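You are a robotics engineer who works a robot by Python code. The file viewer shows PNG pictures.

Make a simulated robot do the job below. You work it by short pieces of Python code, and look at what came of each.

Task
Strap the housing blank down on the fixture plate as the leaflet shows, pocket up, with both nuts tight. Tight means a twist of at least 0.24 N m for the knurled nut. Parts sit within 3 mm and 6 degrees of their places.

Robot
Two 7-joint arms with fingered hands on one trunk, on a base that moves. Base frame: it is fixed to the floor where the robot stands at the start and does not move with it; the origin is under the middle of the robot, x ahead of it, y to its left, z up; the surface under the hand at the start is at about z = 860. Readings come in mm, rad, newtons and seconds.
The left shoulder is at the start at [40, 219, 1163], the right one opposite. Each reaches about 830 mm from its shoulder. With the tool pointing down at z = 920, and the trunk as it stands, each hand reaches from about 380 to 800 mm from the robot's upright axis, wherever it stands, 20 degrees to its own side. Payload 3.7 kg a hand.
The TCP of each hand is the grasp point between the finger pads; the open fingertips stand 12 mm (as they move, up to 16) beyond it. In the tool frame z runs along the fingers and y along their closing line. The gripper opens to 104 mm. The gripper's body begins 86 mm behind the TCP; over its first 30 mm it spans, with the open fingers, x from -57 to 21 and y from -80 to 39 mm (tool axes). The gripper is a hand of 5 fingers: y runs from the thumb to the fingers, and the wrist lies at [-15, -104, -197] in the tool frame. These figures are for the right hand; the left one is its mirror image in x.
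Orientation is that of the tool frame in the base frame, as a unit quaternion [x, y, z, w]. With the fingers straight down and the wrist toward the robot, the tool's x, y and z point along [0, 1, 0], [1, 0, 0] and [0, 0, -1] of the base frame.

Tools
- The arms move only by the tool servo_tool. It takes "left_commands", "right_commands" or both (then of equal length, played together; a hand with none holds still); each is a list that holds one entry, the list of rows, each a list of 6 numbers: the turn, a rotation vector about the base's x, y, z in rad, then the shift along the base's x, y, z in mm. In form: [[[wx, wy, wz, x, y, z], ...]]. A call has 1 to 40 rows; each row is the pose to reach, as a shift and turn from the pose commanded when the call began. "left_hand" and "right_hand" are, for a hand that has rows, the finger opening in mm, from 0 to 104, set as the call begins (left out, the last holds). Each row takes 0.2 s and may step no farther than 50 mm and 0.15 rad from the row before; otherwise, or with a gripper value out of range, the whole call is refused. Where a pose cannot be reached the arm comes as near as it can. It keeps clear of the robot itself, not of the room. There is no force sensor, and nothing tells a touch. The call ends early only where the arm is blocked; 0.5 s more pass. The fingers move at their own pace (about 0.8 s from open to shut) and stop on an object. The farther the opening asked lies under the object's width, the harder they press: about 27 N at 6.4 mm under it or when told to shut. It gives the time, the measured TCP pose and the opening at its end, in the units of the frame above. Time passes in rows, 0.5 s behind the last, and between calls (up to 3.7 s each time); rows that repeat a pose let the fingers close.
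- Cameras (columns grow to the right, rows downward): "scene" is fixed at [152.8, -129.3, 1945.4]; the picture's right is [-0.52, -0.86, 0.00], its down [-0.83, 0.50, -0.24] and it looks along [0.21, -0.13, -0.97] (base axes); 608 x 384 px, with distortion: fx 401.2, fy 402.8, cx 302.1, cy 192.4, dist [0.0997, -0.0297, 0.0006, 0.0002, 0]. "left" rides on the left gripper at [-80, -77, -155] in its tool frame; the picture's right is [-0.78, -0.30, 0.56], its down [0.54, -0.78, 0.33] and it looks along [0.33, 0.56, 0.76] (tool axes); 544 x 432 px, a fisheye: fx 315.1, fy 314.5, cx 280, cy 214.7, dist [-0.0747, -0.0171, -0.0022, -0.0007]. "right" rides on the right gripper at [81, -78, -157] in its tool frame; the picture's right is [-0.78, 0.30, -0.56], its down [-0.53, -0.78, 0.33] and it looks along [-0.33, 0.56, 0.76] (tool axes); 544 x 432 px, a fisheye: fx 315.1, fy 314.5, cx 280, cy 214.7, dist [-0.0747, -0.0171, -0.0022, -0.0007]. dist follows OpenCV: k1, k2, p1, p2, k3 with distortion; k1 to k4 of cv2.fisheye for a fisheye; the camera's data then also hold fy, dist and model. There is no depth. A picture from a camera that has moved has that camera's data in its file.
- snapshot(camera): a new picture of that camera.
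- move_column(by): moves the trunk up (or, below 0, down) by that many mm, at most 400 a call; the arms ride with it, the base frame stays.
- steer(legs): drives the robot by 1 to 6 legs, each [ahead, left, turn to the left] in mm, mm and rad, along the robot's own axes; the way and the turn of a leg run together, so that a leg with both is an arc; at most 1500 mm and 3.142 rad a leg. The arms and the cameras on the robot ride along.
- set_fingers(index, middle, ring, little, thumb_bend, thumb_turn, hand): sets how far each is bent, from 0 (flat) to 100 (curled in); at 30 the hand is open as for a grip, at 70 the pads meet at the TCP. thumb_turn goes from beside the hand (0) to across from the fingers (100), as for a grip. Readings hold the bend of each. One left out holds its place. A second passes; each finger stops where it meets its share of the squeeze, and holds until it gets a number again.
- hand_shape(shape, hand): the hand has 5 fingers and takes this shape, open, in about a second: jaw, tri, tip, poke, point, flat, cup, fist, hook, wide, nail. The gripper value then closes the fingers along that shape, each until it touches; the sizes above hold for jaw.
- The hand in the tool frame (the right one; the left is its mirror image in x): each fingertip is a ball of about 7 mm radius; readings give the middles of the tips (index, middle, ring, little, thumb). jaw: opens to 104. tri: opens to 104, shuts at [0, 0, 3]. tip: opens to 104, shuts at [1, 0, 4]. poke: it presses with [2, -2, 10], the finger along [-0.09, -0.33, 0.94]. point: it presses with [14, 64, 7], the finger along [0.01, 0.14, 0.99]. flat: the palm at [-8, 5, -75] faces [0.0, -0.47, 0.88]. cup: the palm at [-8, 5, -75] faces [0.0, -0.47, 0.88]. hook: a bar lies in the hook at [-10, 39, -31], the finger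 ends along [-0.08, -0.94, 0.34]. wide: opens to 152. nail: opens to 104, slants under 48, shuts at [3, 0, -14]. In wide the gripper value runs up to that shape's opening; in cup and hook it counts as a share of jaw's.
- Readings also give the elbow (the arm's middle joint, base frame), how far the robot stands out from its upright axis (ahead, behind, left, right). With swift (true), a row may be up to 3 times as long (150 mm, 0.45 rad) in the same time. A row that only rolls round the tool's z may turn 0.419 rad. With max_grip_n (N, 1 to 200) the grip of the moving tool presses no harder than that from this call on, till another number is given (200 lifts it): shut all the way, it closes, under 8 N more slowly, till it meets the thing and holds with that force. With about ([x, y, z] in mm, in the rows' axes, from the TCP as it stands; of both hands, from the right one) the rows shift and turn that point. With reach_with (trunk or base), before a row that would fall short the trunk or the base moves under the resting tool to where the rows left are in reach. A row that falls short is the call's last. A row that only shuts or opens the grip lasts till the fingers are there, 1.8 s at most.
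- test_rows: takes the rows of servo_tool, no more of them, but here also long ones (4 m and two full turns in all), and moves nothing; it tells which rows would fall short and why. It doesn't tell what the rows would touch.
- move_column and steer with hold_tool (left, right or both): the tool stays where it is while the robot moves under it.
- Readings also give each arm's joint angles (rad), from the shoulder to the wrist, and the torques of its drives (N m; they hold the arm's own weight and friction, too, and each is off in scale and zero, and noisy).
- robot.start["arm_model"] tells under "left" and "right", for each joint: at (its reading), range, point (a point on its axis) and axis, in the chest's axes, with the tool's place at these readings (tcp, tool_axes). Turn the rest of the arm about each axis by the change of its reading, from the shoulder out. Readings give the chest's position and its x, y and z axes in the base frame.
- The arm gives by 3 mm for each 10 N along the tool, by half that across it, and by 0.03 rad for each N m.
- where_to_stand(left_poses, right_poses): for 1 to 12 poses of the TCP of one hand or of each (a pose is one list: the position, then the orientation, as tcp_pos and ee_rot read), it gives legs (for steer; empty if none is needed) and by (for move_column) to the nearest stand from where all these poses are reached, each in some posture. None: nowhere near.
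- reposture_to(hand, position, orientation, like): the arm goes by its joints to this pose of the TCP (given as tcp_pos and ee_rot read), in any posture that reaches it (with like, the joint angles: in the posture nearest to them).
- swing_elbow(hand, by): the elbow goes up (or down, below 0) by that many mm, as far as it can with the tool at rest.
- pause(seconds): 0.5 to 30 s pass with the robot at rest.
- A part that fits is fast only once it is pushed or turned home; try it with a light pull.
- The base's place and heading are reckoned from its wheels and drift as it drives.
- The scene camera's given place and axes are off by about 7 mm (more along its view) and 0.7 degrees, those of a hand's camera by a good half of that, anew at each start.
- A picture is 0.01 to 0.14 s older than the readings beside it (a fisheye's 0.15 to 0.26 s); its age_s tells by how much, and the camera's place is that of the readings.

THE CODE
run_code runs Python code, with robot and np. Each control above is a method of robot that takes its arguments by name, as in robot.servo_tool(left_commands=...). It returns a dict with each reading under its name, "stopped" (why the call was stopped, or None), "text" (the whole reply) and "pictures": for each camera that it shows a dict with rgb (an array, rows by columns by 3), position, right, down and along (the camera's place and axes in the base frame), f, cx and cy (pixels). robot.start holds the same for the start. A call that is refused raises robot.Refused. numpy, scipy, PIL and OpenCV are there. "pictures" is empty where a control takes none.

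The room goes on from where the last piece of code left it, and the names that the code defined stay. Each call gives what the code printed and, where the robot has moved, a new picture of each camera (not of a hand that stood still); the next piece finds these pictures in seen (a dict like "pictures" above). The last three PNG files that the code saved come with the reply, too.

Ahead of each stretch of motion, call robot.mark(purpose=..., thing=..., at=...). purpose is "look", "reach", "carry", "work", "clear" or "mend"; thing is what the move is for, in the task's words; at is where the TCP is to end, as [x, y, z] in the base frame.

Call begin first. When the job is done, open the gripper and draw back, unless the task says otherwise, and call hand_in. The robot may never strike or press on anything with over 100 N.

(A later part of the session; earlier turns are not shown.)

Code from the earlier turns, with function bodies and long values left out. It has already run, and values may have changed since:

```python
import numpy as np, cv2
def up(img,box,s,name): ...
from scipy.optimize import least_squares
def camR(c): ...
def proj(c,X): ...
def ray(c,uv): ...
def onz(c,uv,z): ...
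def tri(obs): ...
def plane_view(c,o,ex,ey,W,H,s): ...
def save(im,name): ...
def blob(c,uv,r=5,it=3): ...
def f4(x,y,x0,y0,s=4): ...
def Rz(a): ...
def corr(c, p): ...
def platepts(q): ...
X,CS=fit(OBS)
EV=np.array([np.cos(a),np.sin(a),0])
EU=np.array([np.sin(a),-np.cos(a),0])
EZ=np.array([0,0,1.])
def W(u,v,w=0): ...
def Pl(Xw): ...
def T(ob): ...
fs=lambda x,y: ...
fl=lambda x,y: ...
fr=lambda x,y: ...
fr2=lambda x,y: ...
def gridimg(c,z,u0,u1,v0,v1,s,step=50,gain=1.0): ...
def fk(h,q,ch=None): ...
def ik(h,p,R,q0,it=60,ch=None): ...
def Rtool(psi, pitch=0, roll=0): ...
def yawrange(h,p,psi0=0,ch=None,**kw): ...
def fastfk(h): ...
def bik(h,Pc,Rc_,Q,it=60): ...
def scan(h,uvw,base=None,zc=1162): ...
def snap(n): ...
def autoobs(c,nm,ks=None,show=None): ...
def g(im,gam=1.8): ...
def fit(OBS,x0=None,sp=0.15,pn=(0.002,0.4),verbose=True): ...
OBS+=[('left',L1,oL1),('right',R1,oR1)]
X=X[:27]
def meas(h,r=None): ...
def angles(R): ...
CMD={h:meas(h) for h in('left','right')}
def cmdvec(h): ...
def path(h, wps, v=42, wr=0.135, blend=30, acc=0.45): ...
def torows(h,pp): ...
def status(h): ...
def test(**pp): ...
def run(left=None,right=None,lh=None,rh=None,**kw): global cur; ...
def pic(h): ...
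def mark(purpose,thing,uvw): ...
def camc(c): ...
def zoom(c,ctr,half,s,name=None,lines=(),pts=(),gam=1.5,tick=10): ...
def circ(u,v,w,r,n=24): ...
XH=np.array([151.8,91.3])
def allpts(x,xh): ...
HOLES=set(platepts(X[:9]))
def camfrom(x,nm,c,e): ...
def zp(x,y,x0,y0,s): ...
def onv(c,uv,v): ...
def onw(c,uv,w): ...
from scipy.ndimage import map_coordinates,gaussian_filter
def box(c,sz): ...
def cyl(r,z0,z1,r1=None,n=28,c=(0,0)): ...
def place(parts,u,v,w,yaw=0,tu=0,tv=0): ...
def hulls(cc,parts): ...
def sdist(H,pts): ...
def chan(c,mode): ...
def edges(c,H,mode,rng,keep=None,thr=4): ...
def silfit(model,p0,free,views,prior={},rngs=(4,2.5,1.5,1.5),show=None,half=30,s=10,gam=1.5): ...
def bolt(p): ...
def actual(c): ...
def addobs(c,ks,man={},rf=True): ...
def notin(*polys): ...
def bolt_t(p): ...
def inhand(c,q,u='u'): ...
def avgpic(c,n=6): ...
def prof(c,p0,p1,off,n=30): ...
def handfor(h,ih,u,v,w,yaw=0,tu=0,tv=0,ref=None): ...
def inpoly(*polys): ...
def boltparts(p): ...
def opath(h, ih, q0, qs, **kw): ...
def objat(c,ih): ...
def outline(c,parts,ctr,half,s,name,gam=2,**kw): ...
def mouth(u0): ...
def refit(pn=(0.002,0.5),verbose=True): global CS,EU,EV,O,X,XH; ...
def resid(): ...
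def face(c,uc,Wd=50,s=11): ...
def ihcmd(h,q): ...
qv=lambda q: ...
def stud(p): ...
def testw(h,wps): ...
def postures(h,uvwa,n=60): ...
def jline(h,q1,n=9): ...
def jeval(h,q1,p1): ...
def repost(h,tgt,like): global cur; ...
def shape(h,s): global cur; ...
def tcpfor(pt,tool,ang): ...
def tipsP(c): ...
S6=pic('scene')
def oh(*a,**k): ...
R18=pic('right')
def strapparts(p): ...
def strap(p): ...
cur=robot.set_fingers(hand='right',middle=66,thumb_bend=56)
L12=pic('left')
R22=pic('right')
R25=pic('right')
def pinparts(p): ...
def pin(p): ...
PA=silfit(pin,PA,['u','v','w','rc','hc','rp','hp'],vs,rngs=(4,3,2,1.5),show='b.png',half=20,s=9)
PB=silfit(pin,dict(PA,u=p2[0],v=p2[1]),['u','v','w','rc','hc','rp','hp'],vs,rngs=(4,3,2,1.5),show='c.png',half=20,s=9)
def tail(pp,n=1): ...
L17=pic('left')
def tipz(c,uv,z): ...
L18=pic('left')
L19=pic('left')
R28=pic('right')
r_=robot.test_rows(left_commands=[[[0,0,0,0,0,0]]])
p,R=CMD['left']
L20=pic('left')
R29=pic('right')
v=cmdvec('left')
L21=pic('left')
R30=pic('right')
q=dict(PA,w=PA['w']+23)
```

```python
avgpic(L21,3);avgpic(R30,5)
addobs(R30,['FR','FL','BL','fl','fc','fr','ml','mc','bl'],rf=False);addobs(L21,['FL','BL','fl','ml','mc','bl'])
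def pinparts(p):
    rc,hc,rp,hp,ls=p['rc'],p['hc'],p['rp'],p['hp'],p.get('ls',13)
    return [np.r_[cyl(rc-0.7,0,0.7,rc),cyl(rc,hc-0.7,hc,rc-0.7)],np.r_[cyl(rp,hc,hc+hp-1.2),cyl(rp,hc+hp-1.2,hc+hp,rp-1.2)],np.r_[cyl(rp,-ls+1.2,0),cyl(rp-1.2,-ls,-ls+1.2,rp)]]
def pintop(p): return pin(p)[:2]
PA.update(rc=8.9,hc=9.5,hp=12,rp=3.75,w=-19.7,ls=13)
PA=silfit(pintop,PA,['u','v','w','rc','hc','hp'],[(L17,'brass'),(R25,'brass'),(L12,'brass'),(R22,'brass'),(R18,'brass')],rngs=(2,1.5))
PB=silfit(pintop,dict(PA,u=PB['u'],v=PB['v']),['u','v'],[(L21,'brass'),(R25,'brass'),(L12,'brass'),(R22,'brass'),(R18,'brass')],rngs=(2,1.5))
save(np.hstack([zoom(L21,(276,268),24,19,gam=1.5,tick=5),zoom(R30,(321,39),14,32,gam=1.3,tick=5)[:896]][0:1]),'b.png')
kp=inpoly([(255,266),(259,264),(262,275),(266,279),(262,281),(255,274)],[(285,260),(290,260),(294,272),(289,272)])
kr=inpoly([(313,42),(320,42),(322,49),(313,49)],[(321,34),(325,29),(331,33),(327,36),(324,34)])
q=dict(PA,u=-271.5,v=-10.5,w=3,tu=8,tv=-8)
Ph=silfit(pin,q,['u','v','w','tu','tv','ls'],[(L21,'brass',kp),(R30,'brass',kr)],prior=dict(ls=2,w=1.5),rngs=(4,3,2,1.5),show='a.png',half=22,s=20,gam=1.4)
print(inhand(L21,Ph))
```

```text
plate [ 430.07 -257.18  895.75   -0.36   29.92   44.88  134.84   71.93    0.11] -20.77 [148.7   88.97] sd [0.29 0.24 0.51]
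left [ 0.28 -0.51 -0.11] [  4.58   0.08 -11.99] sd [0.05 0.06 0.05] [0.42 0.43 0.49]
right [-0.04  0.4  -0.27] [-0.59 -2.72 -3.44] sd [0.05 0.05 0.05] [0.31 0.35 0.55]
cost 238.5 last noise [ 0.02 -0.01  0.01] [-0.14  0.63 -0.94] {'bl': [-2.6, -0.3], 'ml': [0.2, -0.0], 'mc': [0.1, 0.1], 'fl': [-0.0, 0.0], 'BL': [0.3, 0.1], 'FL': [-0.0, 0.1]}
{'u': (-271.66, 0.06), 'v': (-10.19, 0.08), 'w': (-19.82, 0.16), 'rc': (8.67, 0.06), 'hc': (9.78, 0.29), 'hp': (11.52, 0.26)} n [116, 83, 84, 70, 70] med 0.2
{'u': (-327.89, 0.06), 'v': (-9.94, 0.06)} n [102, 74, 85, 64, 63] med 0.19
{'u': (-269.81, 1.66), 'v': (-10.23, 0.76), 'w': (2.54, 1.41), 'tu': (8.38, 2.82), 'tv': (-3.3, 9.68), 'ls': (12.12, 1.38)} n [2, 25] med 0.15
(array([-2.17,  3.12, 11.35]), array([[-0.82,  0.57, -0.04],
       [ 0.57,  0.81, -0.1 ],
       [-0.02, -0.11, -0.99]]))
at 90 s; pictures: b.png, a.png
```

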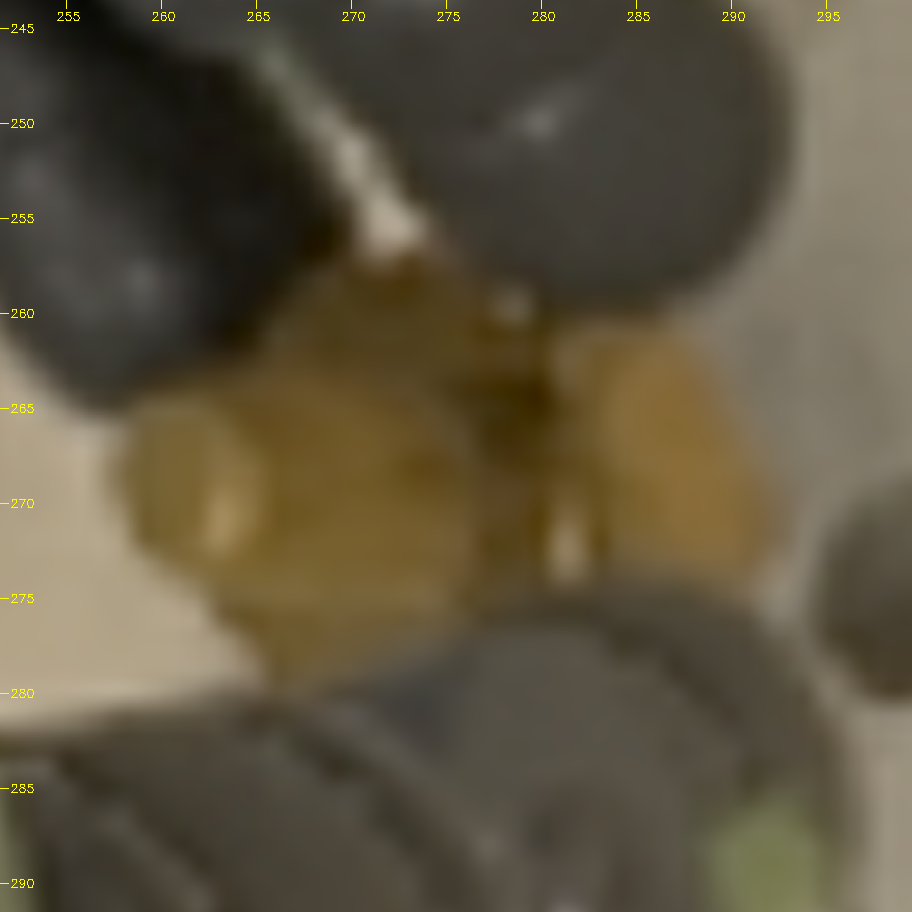

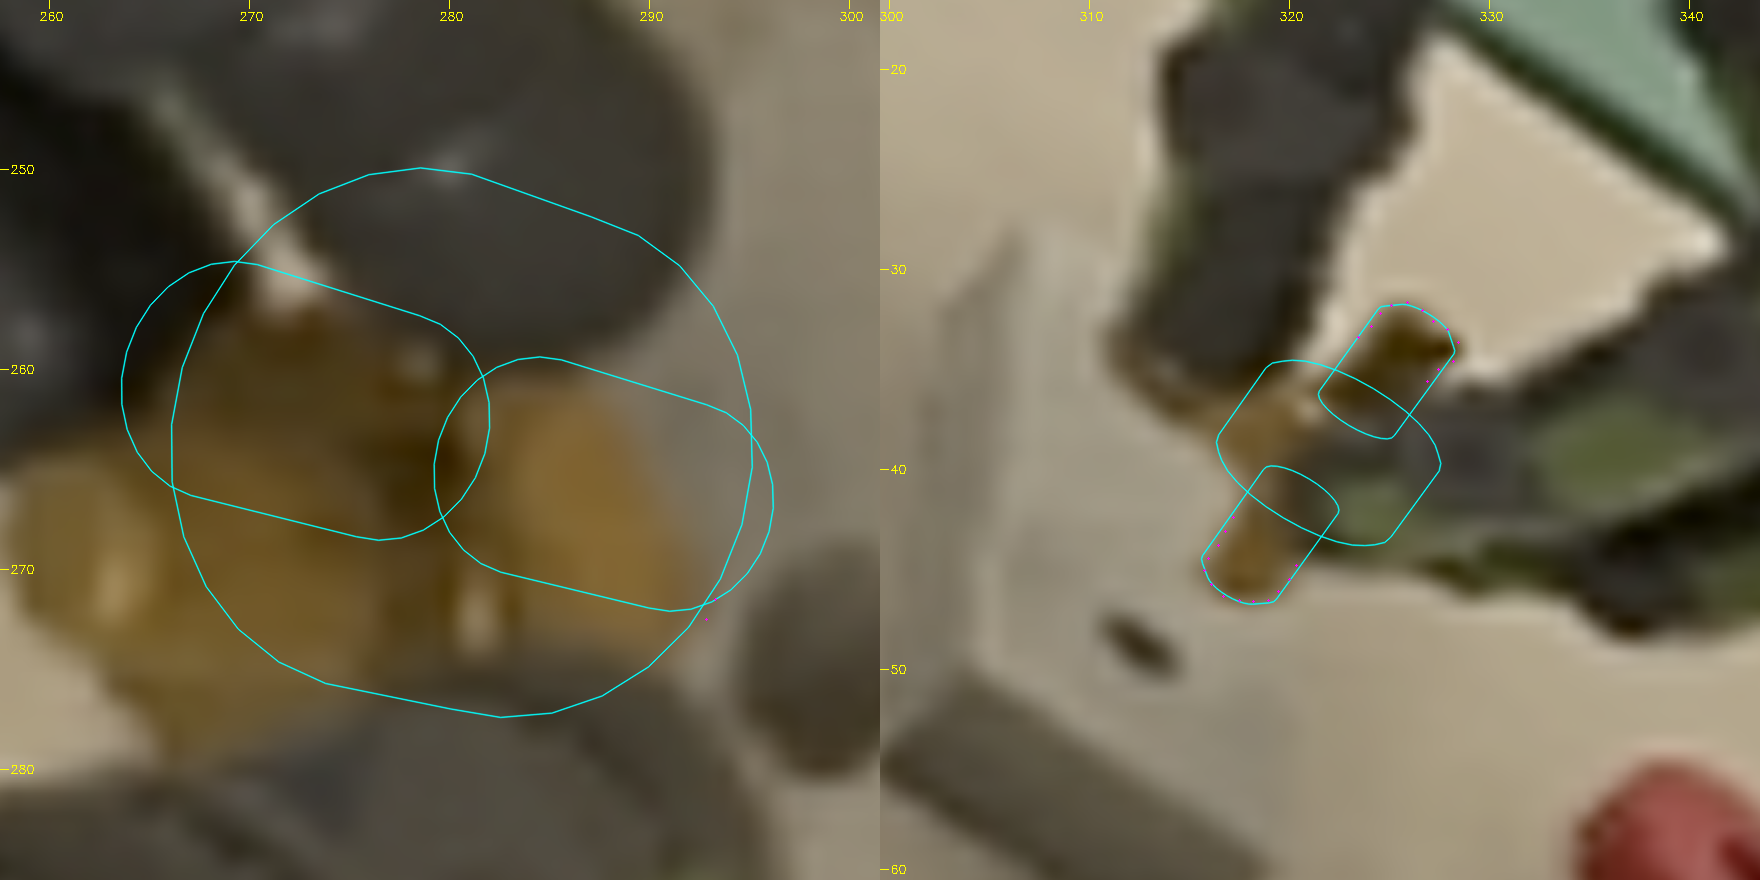

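```python
def prune(th=0.9):
    pts=allpts(X,XH);n=0
    for i,(nm,c,o) in enumerate(OBS):
        bad=[(np.abs(proj(CS[i],pts[k])-o[k]).max(),k) for k in o if k in HOLES]
        if bad and max(bad)[0]>th:print('drop',i,nm,max(bad));o.pop(max(bad)[1]);n+=1
    return n
while prune():refit(verbose=False)
refit()
def ptfit(q,free,obs,prior={}):
    def res(x):
        p=dict(q);p.update(zip(free,x))
        return np.concatenate([(proj(camc(c),place([np.array([pt],float)],p['u'],p['v'],p['w'],p.get('yaw',0),p.get('tu',0),p.get('tv',0))[0][0])-uv)/0.5 for c,pt,uv in obs]+[[(p[k]-q[k])/s] for k,s in prior.items()])
    so=least_squares(res,[q.get(k,0) for k in free]);p=dict(q);p.update(zip(free,so.x));print({k:round(float(p[k]),2) for k in free},np.round(so.fun*0.5,1));return p
top=PA['hc']+PA['hp']
Ph=ptfit(dict(Ph,ls=12.5),['u','v','w','tu','tv'],[(L21,(0,0,top-0.5),(261.5,268.8)),(L21,(0,0,PA['hc']),(271.7,269.3)),(R30,(0,0,top-0.5),(325.9,33.2)),(R30,(0,0,-12),(318,45.2))])
kp=inpoly([(255,266),(260,265),(263,275),(267,279),(262,281),(255,274)],[(286,261),(291,260),(294.5,272),(289,272)],[(269,255),(274,255),(274,259),(269,259)])
Ph=silfit(pin,Ph,['u','v','w','tu','tv','ls'],[(L21,'brass',kp),(R30,'brass',kr)],prior=dict(ls=1,w=1.5,tv=4,tu=4),rngs=(2,1.5,1.5),show='a.png',half=22,s=20,gam=1.4)
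print(inhand(L21,Ph))
```

```text
drop 33 right (np.float64(1.8768035324108752), 'BL')
drop 36 right (np.float64(3.8449812348212475), 'BL')
drop 37 left (np.float64(2.6478822522146856), 'bl')
plate [ 430.05 -257.2   895.8    -0.36   29.94   44.89  134.84   71.93    0.11] -20.77 [148.69  88.98] sd [0.29 0.24 0.51]
left [ 0.29 -0.52 -0.12] [  4.53  -0.01 -12.04] sd [0.05 0.06 0.05] [0.42 0.43 0.49]
right [-0.06  0.37 -0.26] [-0.72 -2.6  -3.45] sd [0.05 0.05 0.05] [0.31 0.35 0.55]
cost 158.6 last noise [ 0.06  0.03 -0.01] [-0.11  0.54 -1.  ] {'ml': [0.1, -0.1], 'mc': [-0.0, 0.0], 'fl': [-0.1, -0.0], 'BL': [0.1, 0.1], 'FL': [-0.0, 0.1]}
{'u': -274.55, 'v': -8.42, 'w': 1.76, 'tu': 7.87, 'tv': -8.51} [ 0.4 -0.1 -0.1  0.2  1.1 -0.7 -0.3  0.7]
{'u': (-274.53, 0.16), 'v': (-8.67, 0.29), 'w': (1.48, 0.44), 'tu': (6.64, 0.94), 'tv': (-7.78, 0.73), 'ls': (11.91, 0.58)} n [43, 25] med 0.18
(array([ 2.58,  1.55, 12.2 ]), array([[-0.82,  0.58,  0.04],
       [ 0.57,  0.81, -0.12],
       [-0.1 , -0.08, -0.99]]))
at 90 s; pictures: a.png
```

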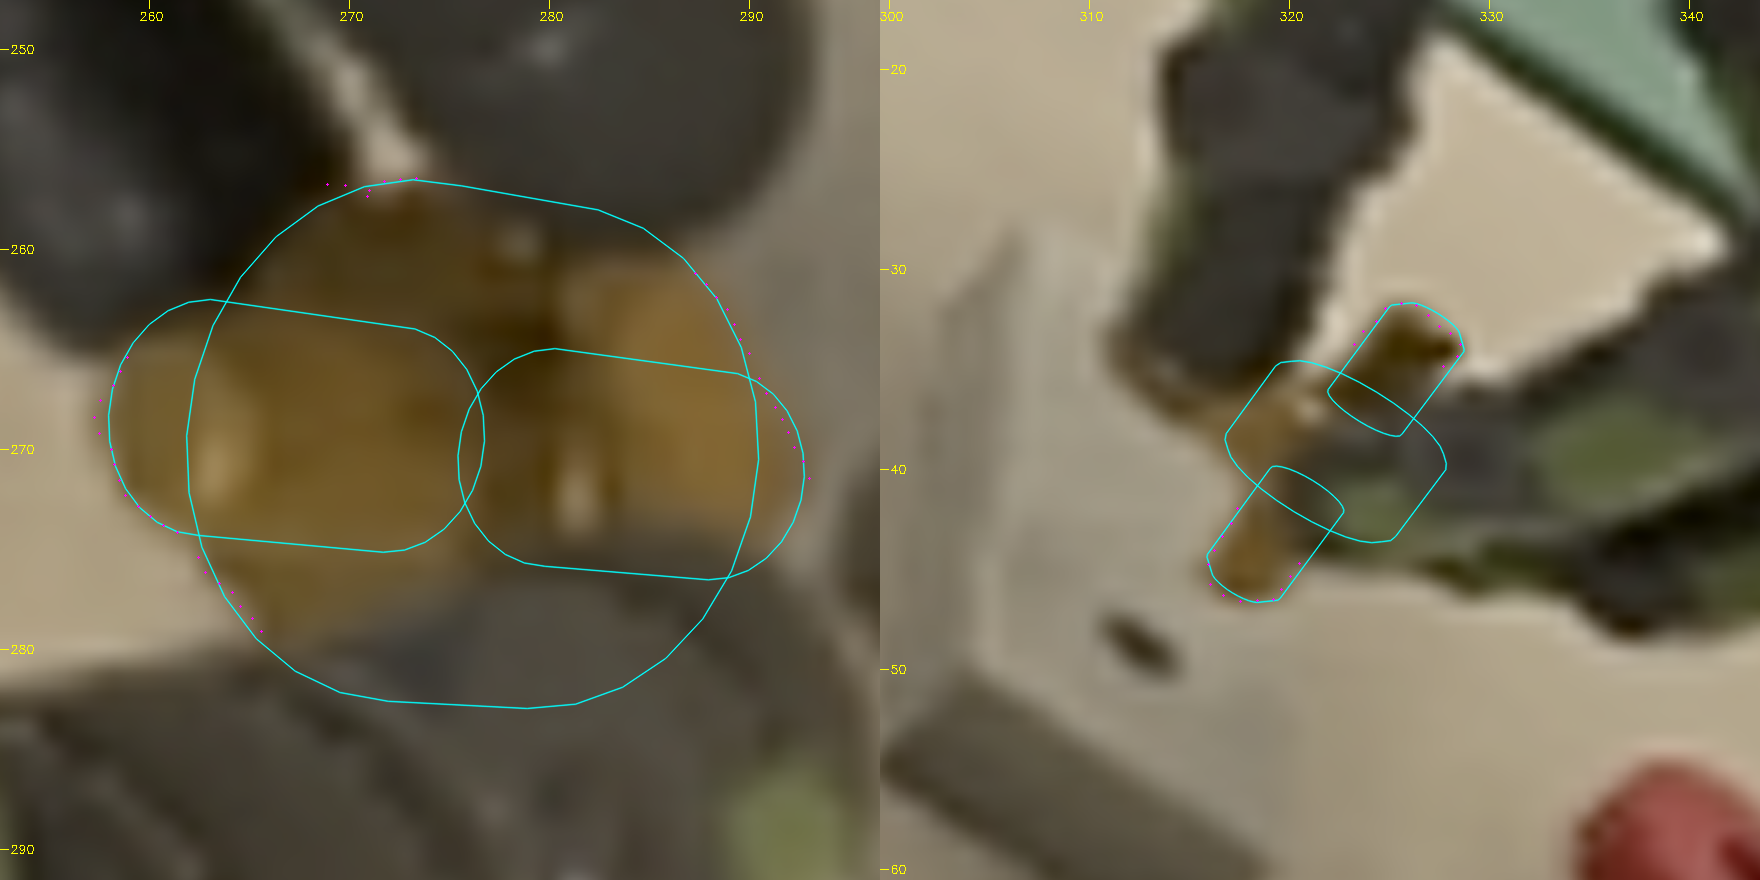

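```python
d=ray(camc(L21),(275,269));dd=-1.8*np.array([d@EU,d@EV,d@EZ]);q=dict(Ph,u=Ph['u']+dd[0],v=Ph['v']+dd[1],w=Ph['w']+dd[2])
IH=ihcmd('left',q)
def oh(*a,**k): return handfor('left',IH,*a,**k)
wps=[dict(p=oh(-262,-10,45,0,q['tu'],q['tv']),v=25),oh(-150,-14,84,0,3,-4),oh(30,0,84),dict(p=oh(30,0,17.5),v=18)]
pp=tail(path('left',wps,v=38,blend=28));test(left=pp);print(pp[-1]);print(np.round(pp[:,:3]).T)
run(left=pp);print(cur['left_fingertips'],cur['left_bend'])
L22=pic('left');R31=pic('right')
q=dict(Ph,u=30,v=0,w=17.5,tu=0,tv=0)
save(np.hstack([outline(L22,pin(q),(280,268),36,13,None,gam=1.5,lines=[circ(30,0,0,4.2)]),outline(R31,pin(q),(30,0,14),26,18,None,gam=1.5,lines=[circ(30,0,0,4.2)])]),'a.png')
```

```text
every row is in reach
left fingertips at the last pose, as now bent (base frame): [[417.0, -299.0, 919.0], [433.0, -293.0, 920.0], [439.0, -278.0, 991.0], [448.0, -271.0, 997.0], [409.0, -276.0, 923.0]]
[ 33.53  -0.53  27.65 -35.21   6.9    2.55]
[[-271. -266. -250. -216. -180. -144. -106.  -69.  -31.    6.   31.   34.   34.   34.   34.   34.]
 [ -12.  -12.  -12.  -13.  -14.  -14.  -12.   -9.   -6.   -3.   -1.   -1.   -1.   -1.   -1.   -1.]
 [  19.   35.   57.   71.   83.   93.   94.   94.   94.   94.   80.   61.   44.   32.   28.   28.]]
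t 93.6 rows 16 stopped None
["left joints allow a turn about the tool's z of: [2.094, -1.745]"]
left at [31.69  0.2  28.8 ] [-35.36   7.14   2.54] err [-1.84  0.73  1.15] [-0.2   0.13 -0.13] gap 0.2 elbow [-311.  -87.  249.] q [1.517, 0.164, -1.6, 1.719, 1.045, -1.281, 1.016]
[[-9.0, 2.4, 4.2], [9.3, 4.1, 2.6], [25.2, -4.7, -66.2], [36.9, -5.4, -71.7], [-0.6, -4.4, 2.2]] [71.0, 71.0, 100.0, 100.0, 70.0, 100.0]
at 95 s; pictures: scene, left, a.png
```

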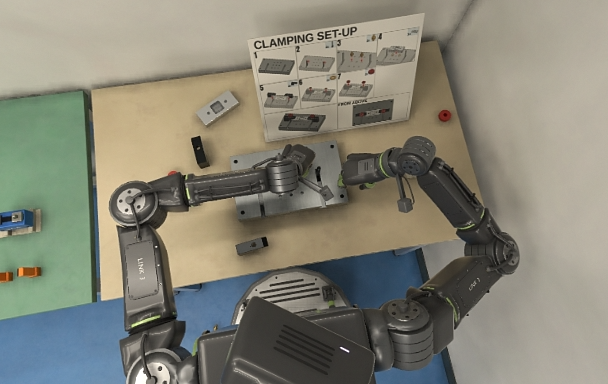

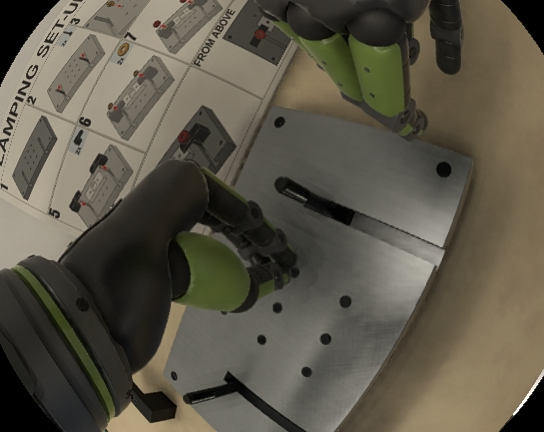

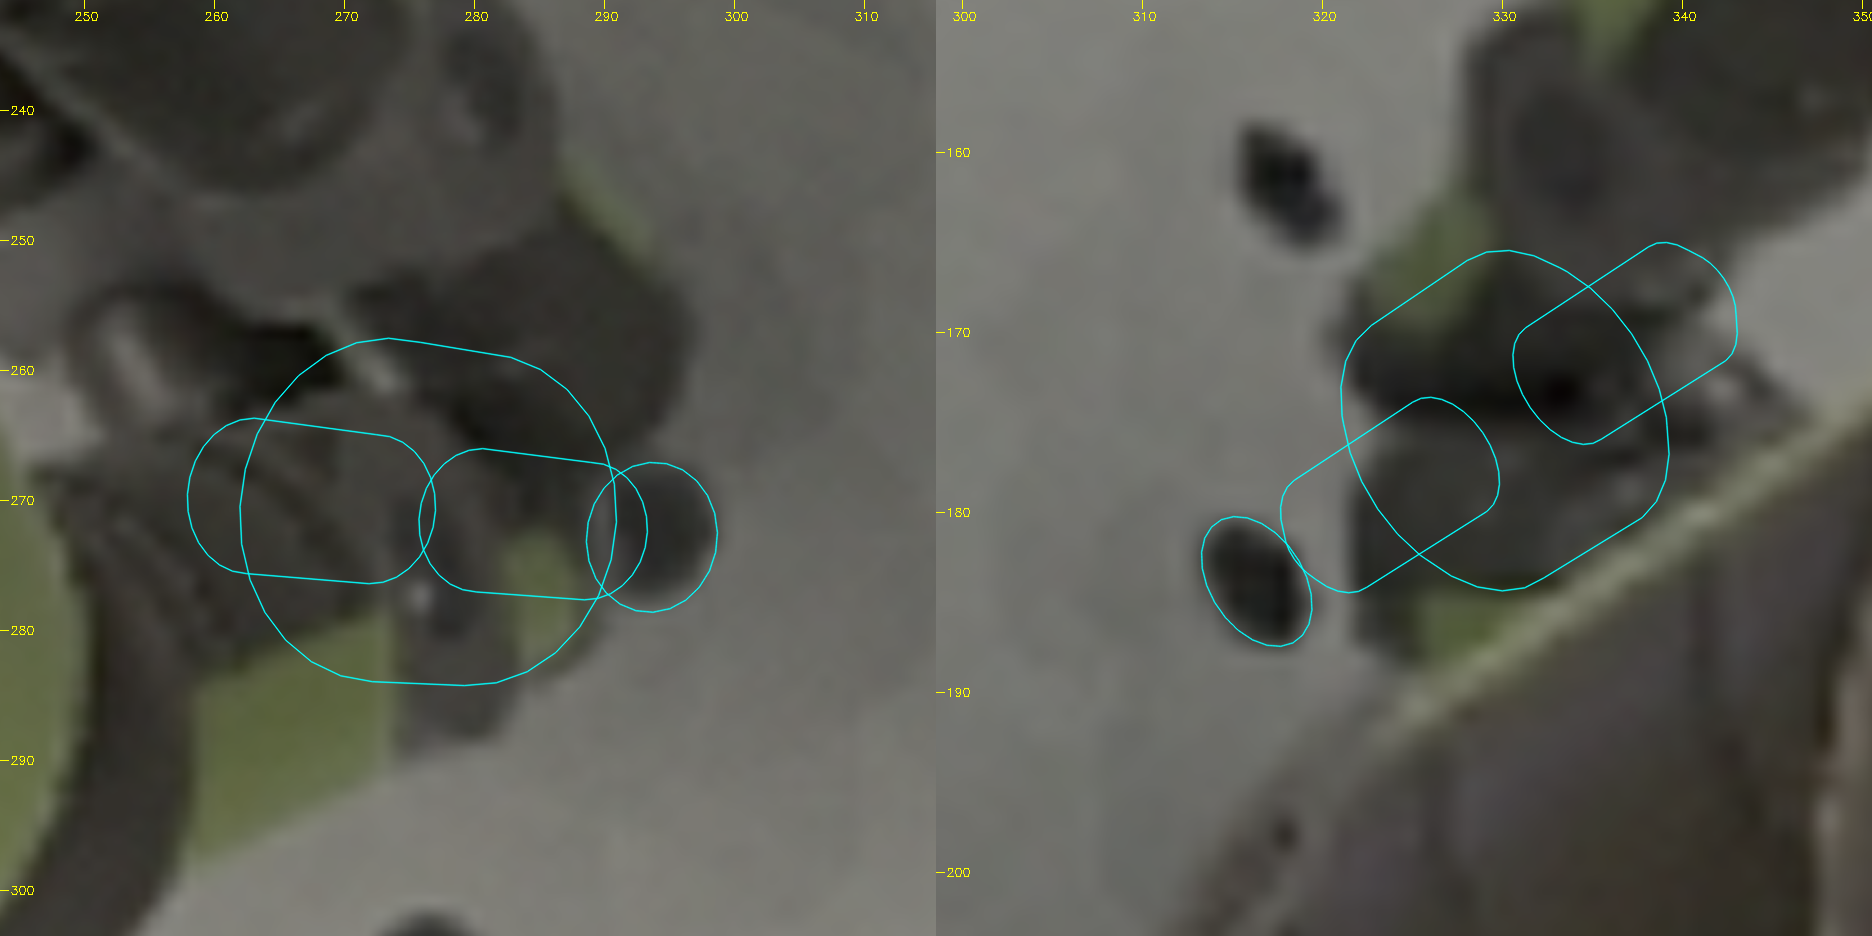

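```python
S8=pic('scene');avgpic(S8,3);R32=pic('right');L23=pic('left')
up(g(S8['rgb'],1.2),(80,60,400,320),5,'a.png');zoom(R32,(272,216),(272,216),2,'b.png',tick=50);zoom(L23,(272,216),(272,216),2,'c.png',tick=50)
```

```text
b.png x0,y0,s 0 0 2
c.png x0,y0,s 0 0 2
at 96 s; pictures: a.png, b.png, c.png
```

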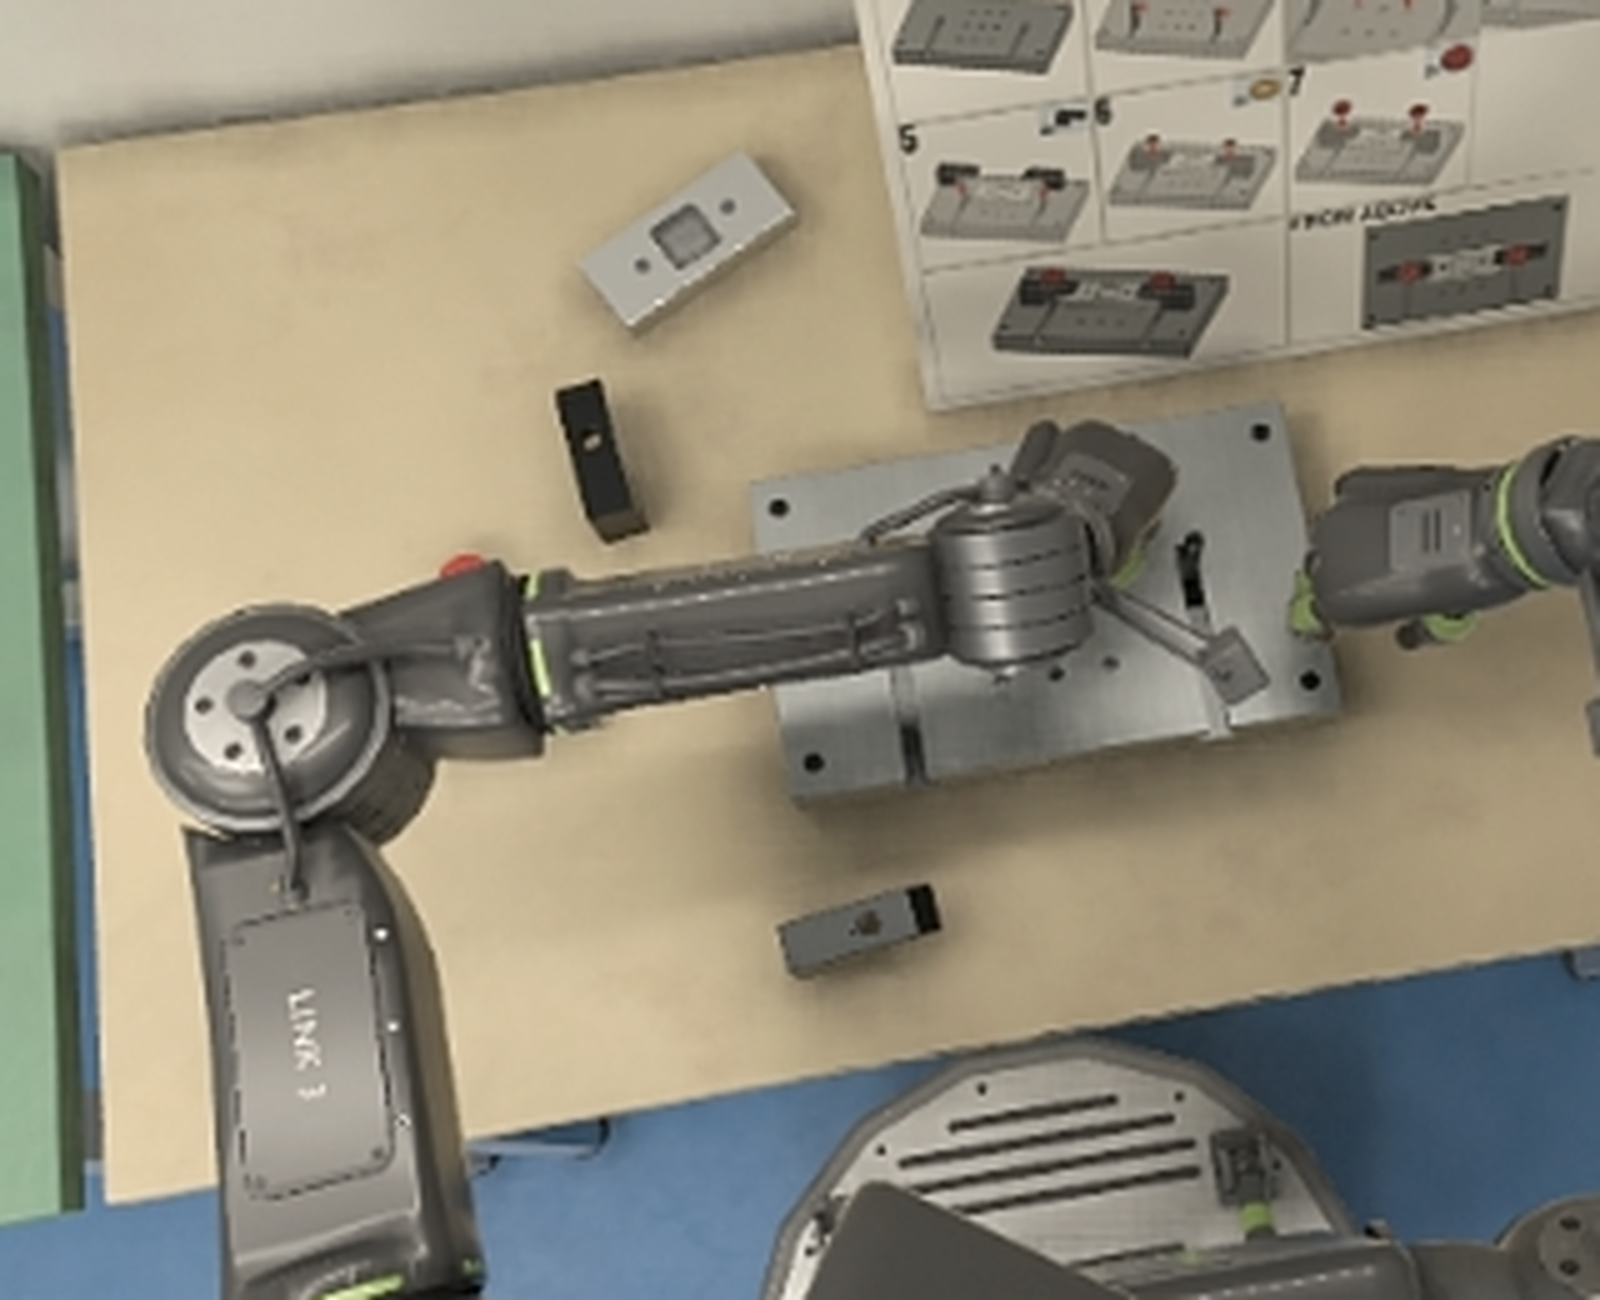

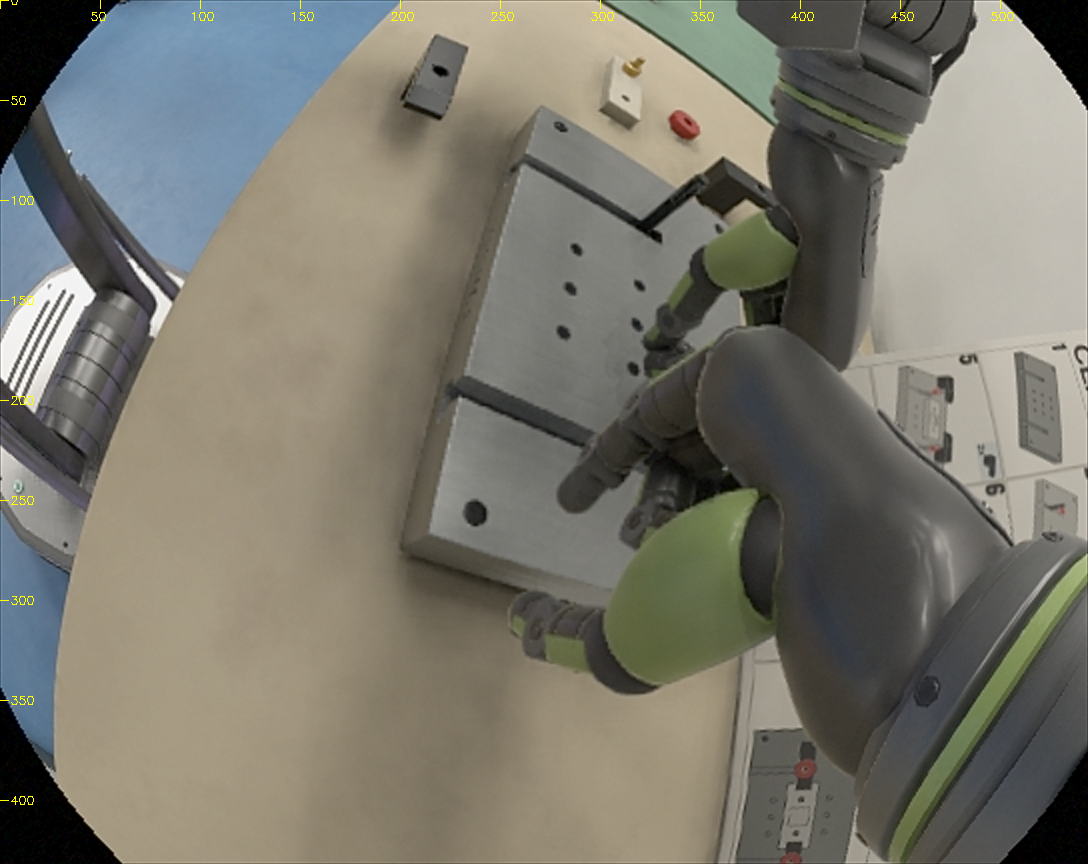

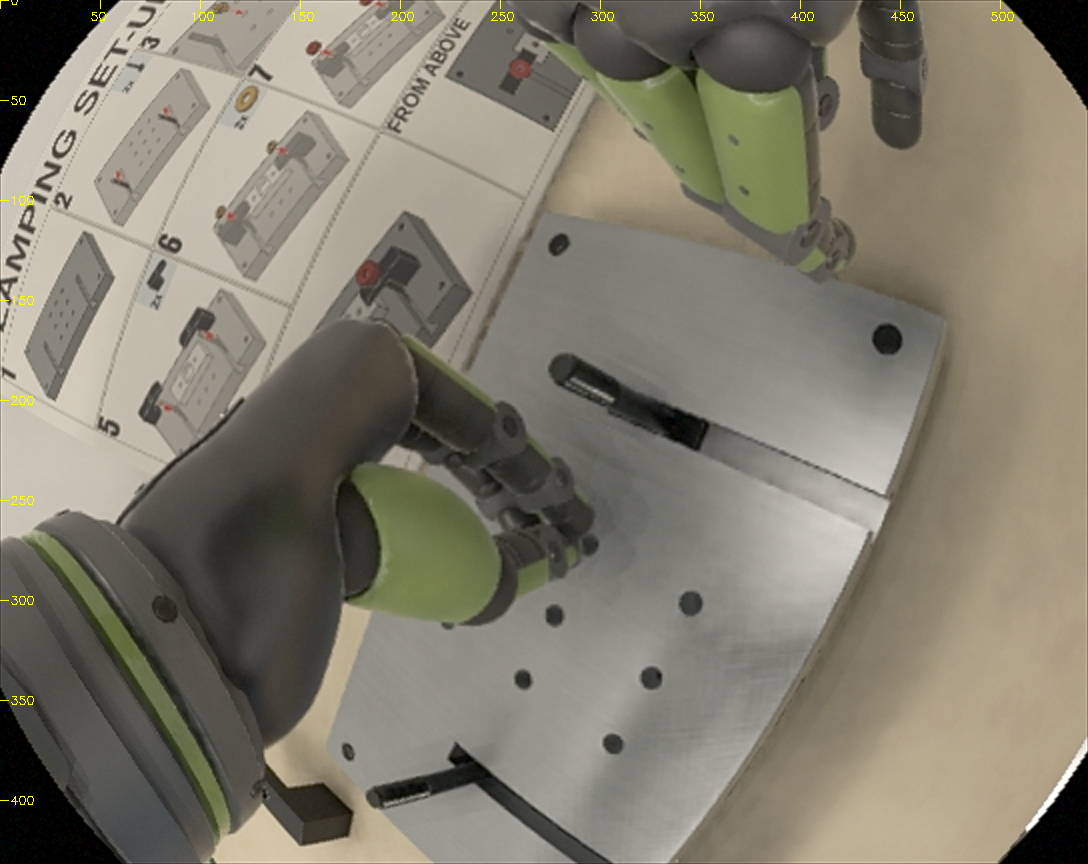

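```python
v=cmdvec('left')
pp=tail(path('left',[dict(p=(25,0,92,-35,0,0),v=28),(-235,-15,88,-35,0,0)],v=40,blend=25));test(left=pp)
mark('mend','dropped locating pin',pp[-1])
run(left=pp,lh=40)
S9=pic('scene');avgpic(S9,3);R33=pic('right');L24=pic('left')
up(g(S9['rgb'],1.2),(80,60,400,320),4,'a.png');zoom(L24,(272,216),(272,216),2,'c.png',tick=50)
```

```text
every row is in reach
left fingertips at the last pose, as now bent (base frame): [[494.0, -39.0, 981.0], [510.0, -29.0, 982.0], [518.0, -14.0, 1051.0], [528.0, -6.0, 1056.0], [498.0, -28.0, 983.0]]
t 99.5 rows 12 stopped None
["left joints allow a turn about the tool's z of: [3.491, -2.269]"]
left at [-234.8   -15.94   90.8 ] [-35.04   0.32  -0.26] err [ 0.2  -0.94  2.8 ] [-0.41 -0.03 -0.04] gap 39.2 elbow [-555. -247.  266.] q [1.529, 1.124, -1.454, 2.215, 1.283, -1.082, 0.559]
c.png x0,y0,s 0 0 2
at 100 s; pictures: scene, left, a.png, c.png
```

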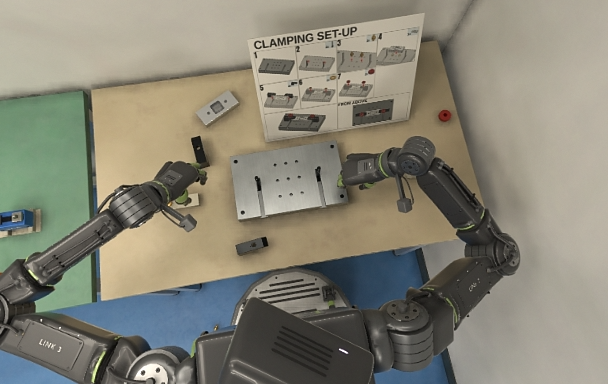

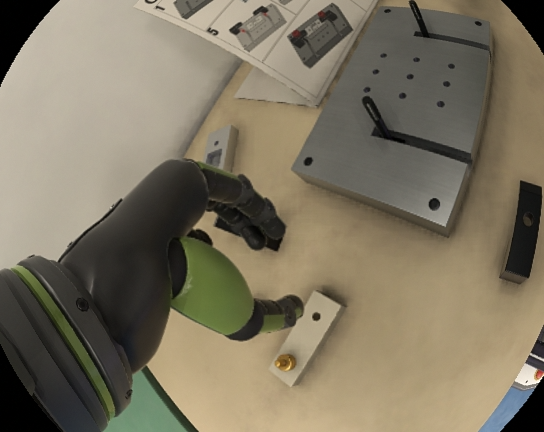

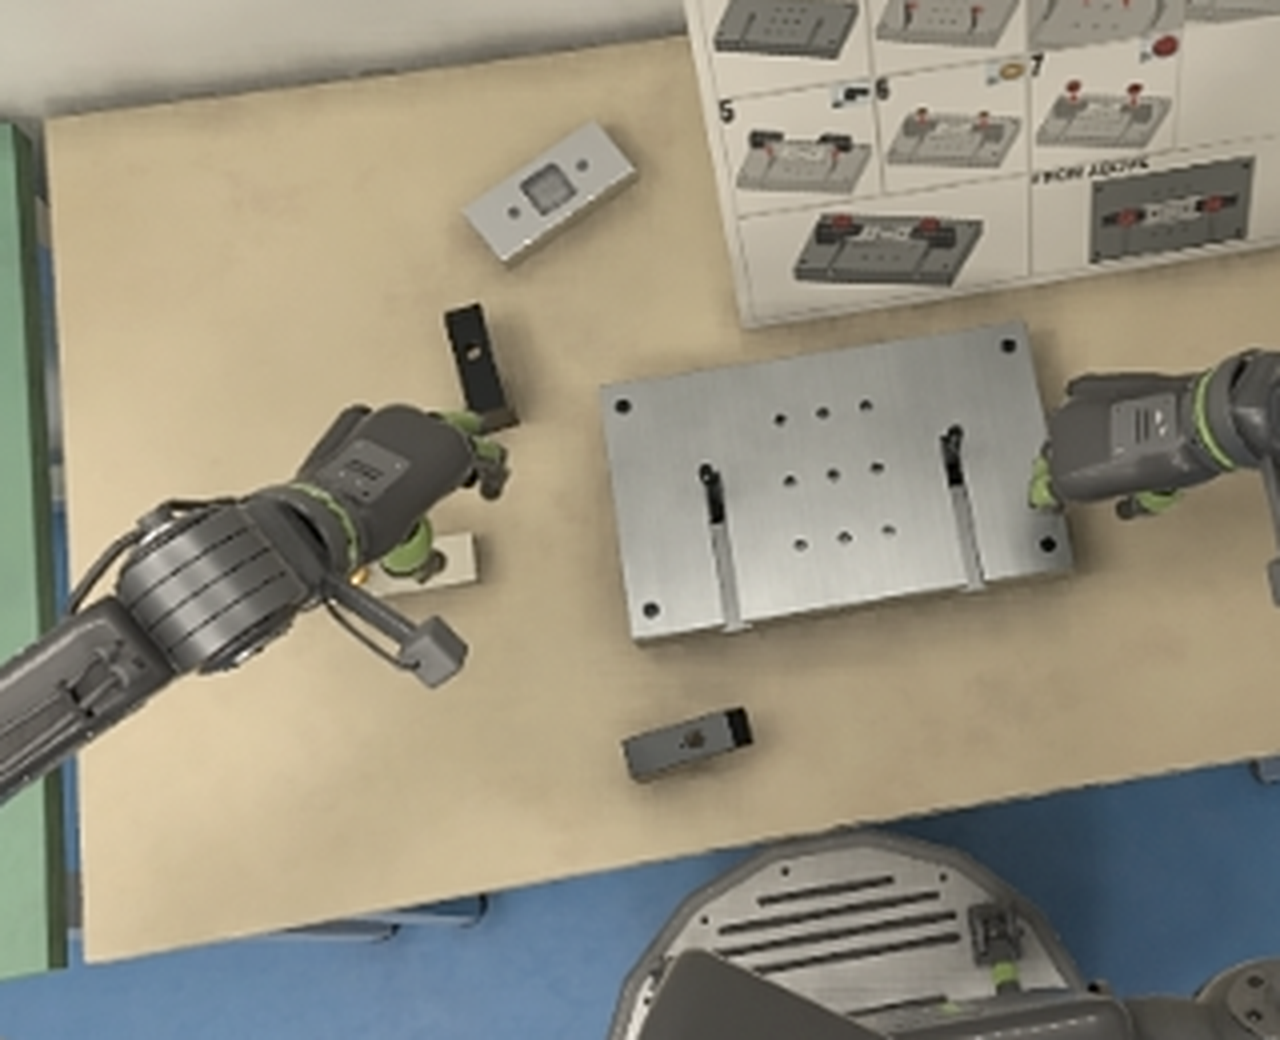

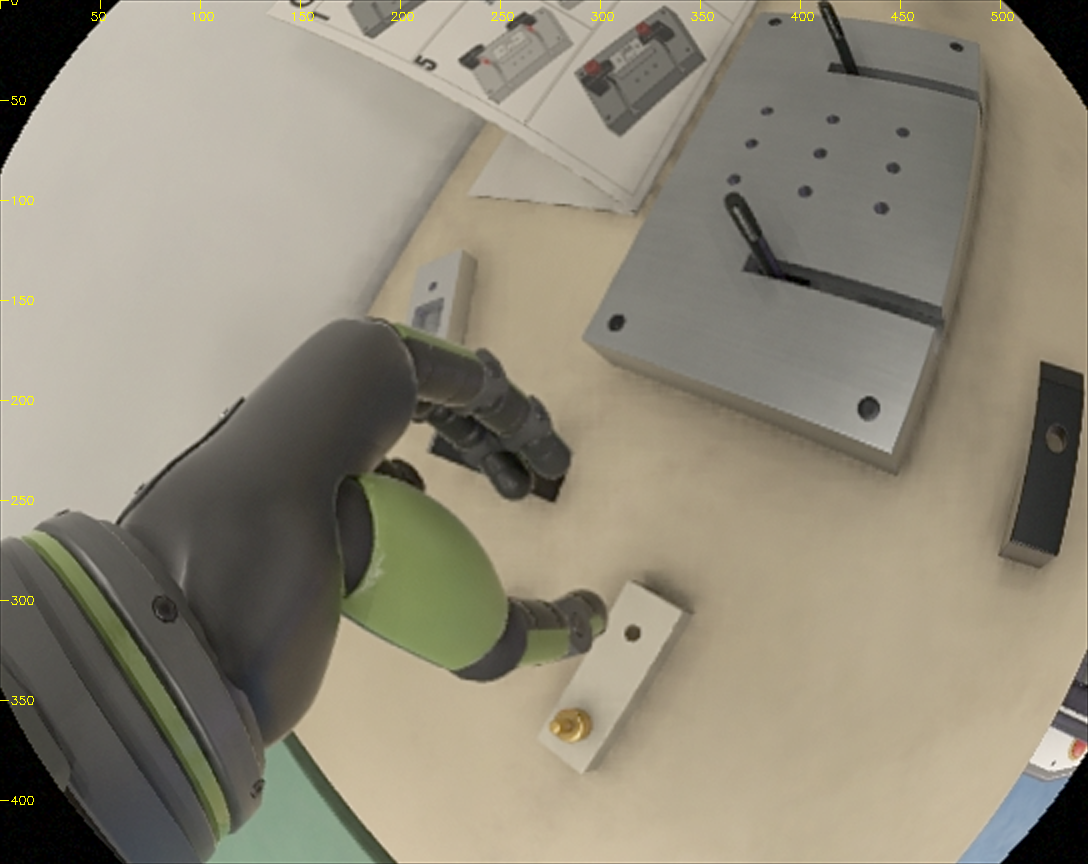

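```python
avgpic(S9,8)
def nd(a,b):
    a=gaussian_filter(a['rgb'].astype(float),(0.6,0.6,0));b=gaussian_filter(b['rgb'].astype(float),(0.6,0.6,0))
    k=np.median(a/np.maximum(b,1),axis=(0,1));return np.clip(128+(a-b*k)*2.5,0,255).astype(np.uint8)
save(cv2.resize(nd(S9,S6),None,fx=3,fy=3,interpolation=cv2.INTER_CUBIC),'a.png')
up(g(S9['rgb'],1.3),(0,0,608,384),3,'b.png')
avgpic(R33,4);zoom(R33,(272,216),(272,216),3,'c.png',tick=50)
```

```text
c.png x0,y0,s 0 0 3
at 100 s; pictures: a.png, b.png, c.png
```

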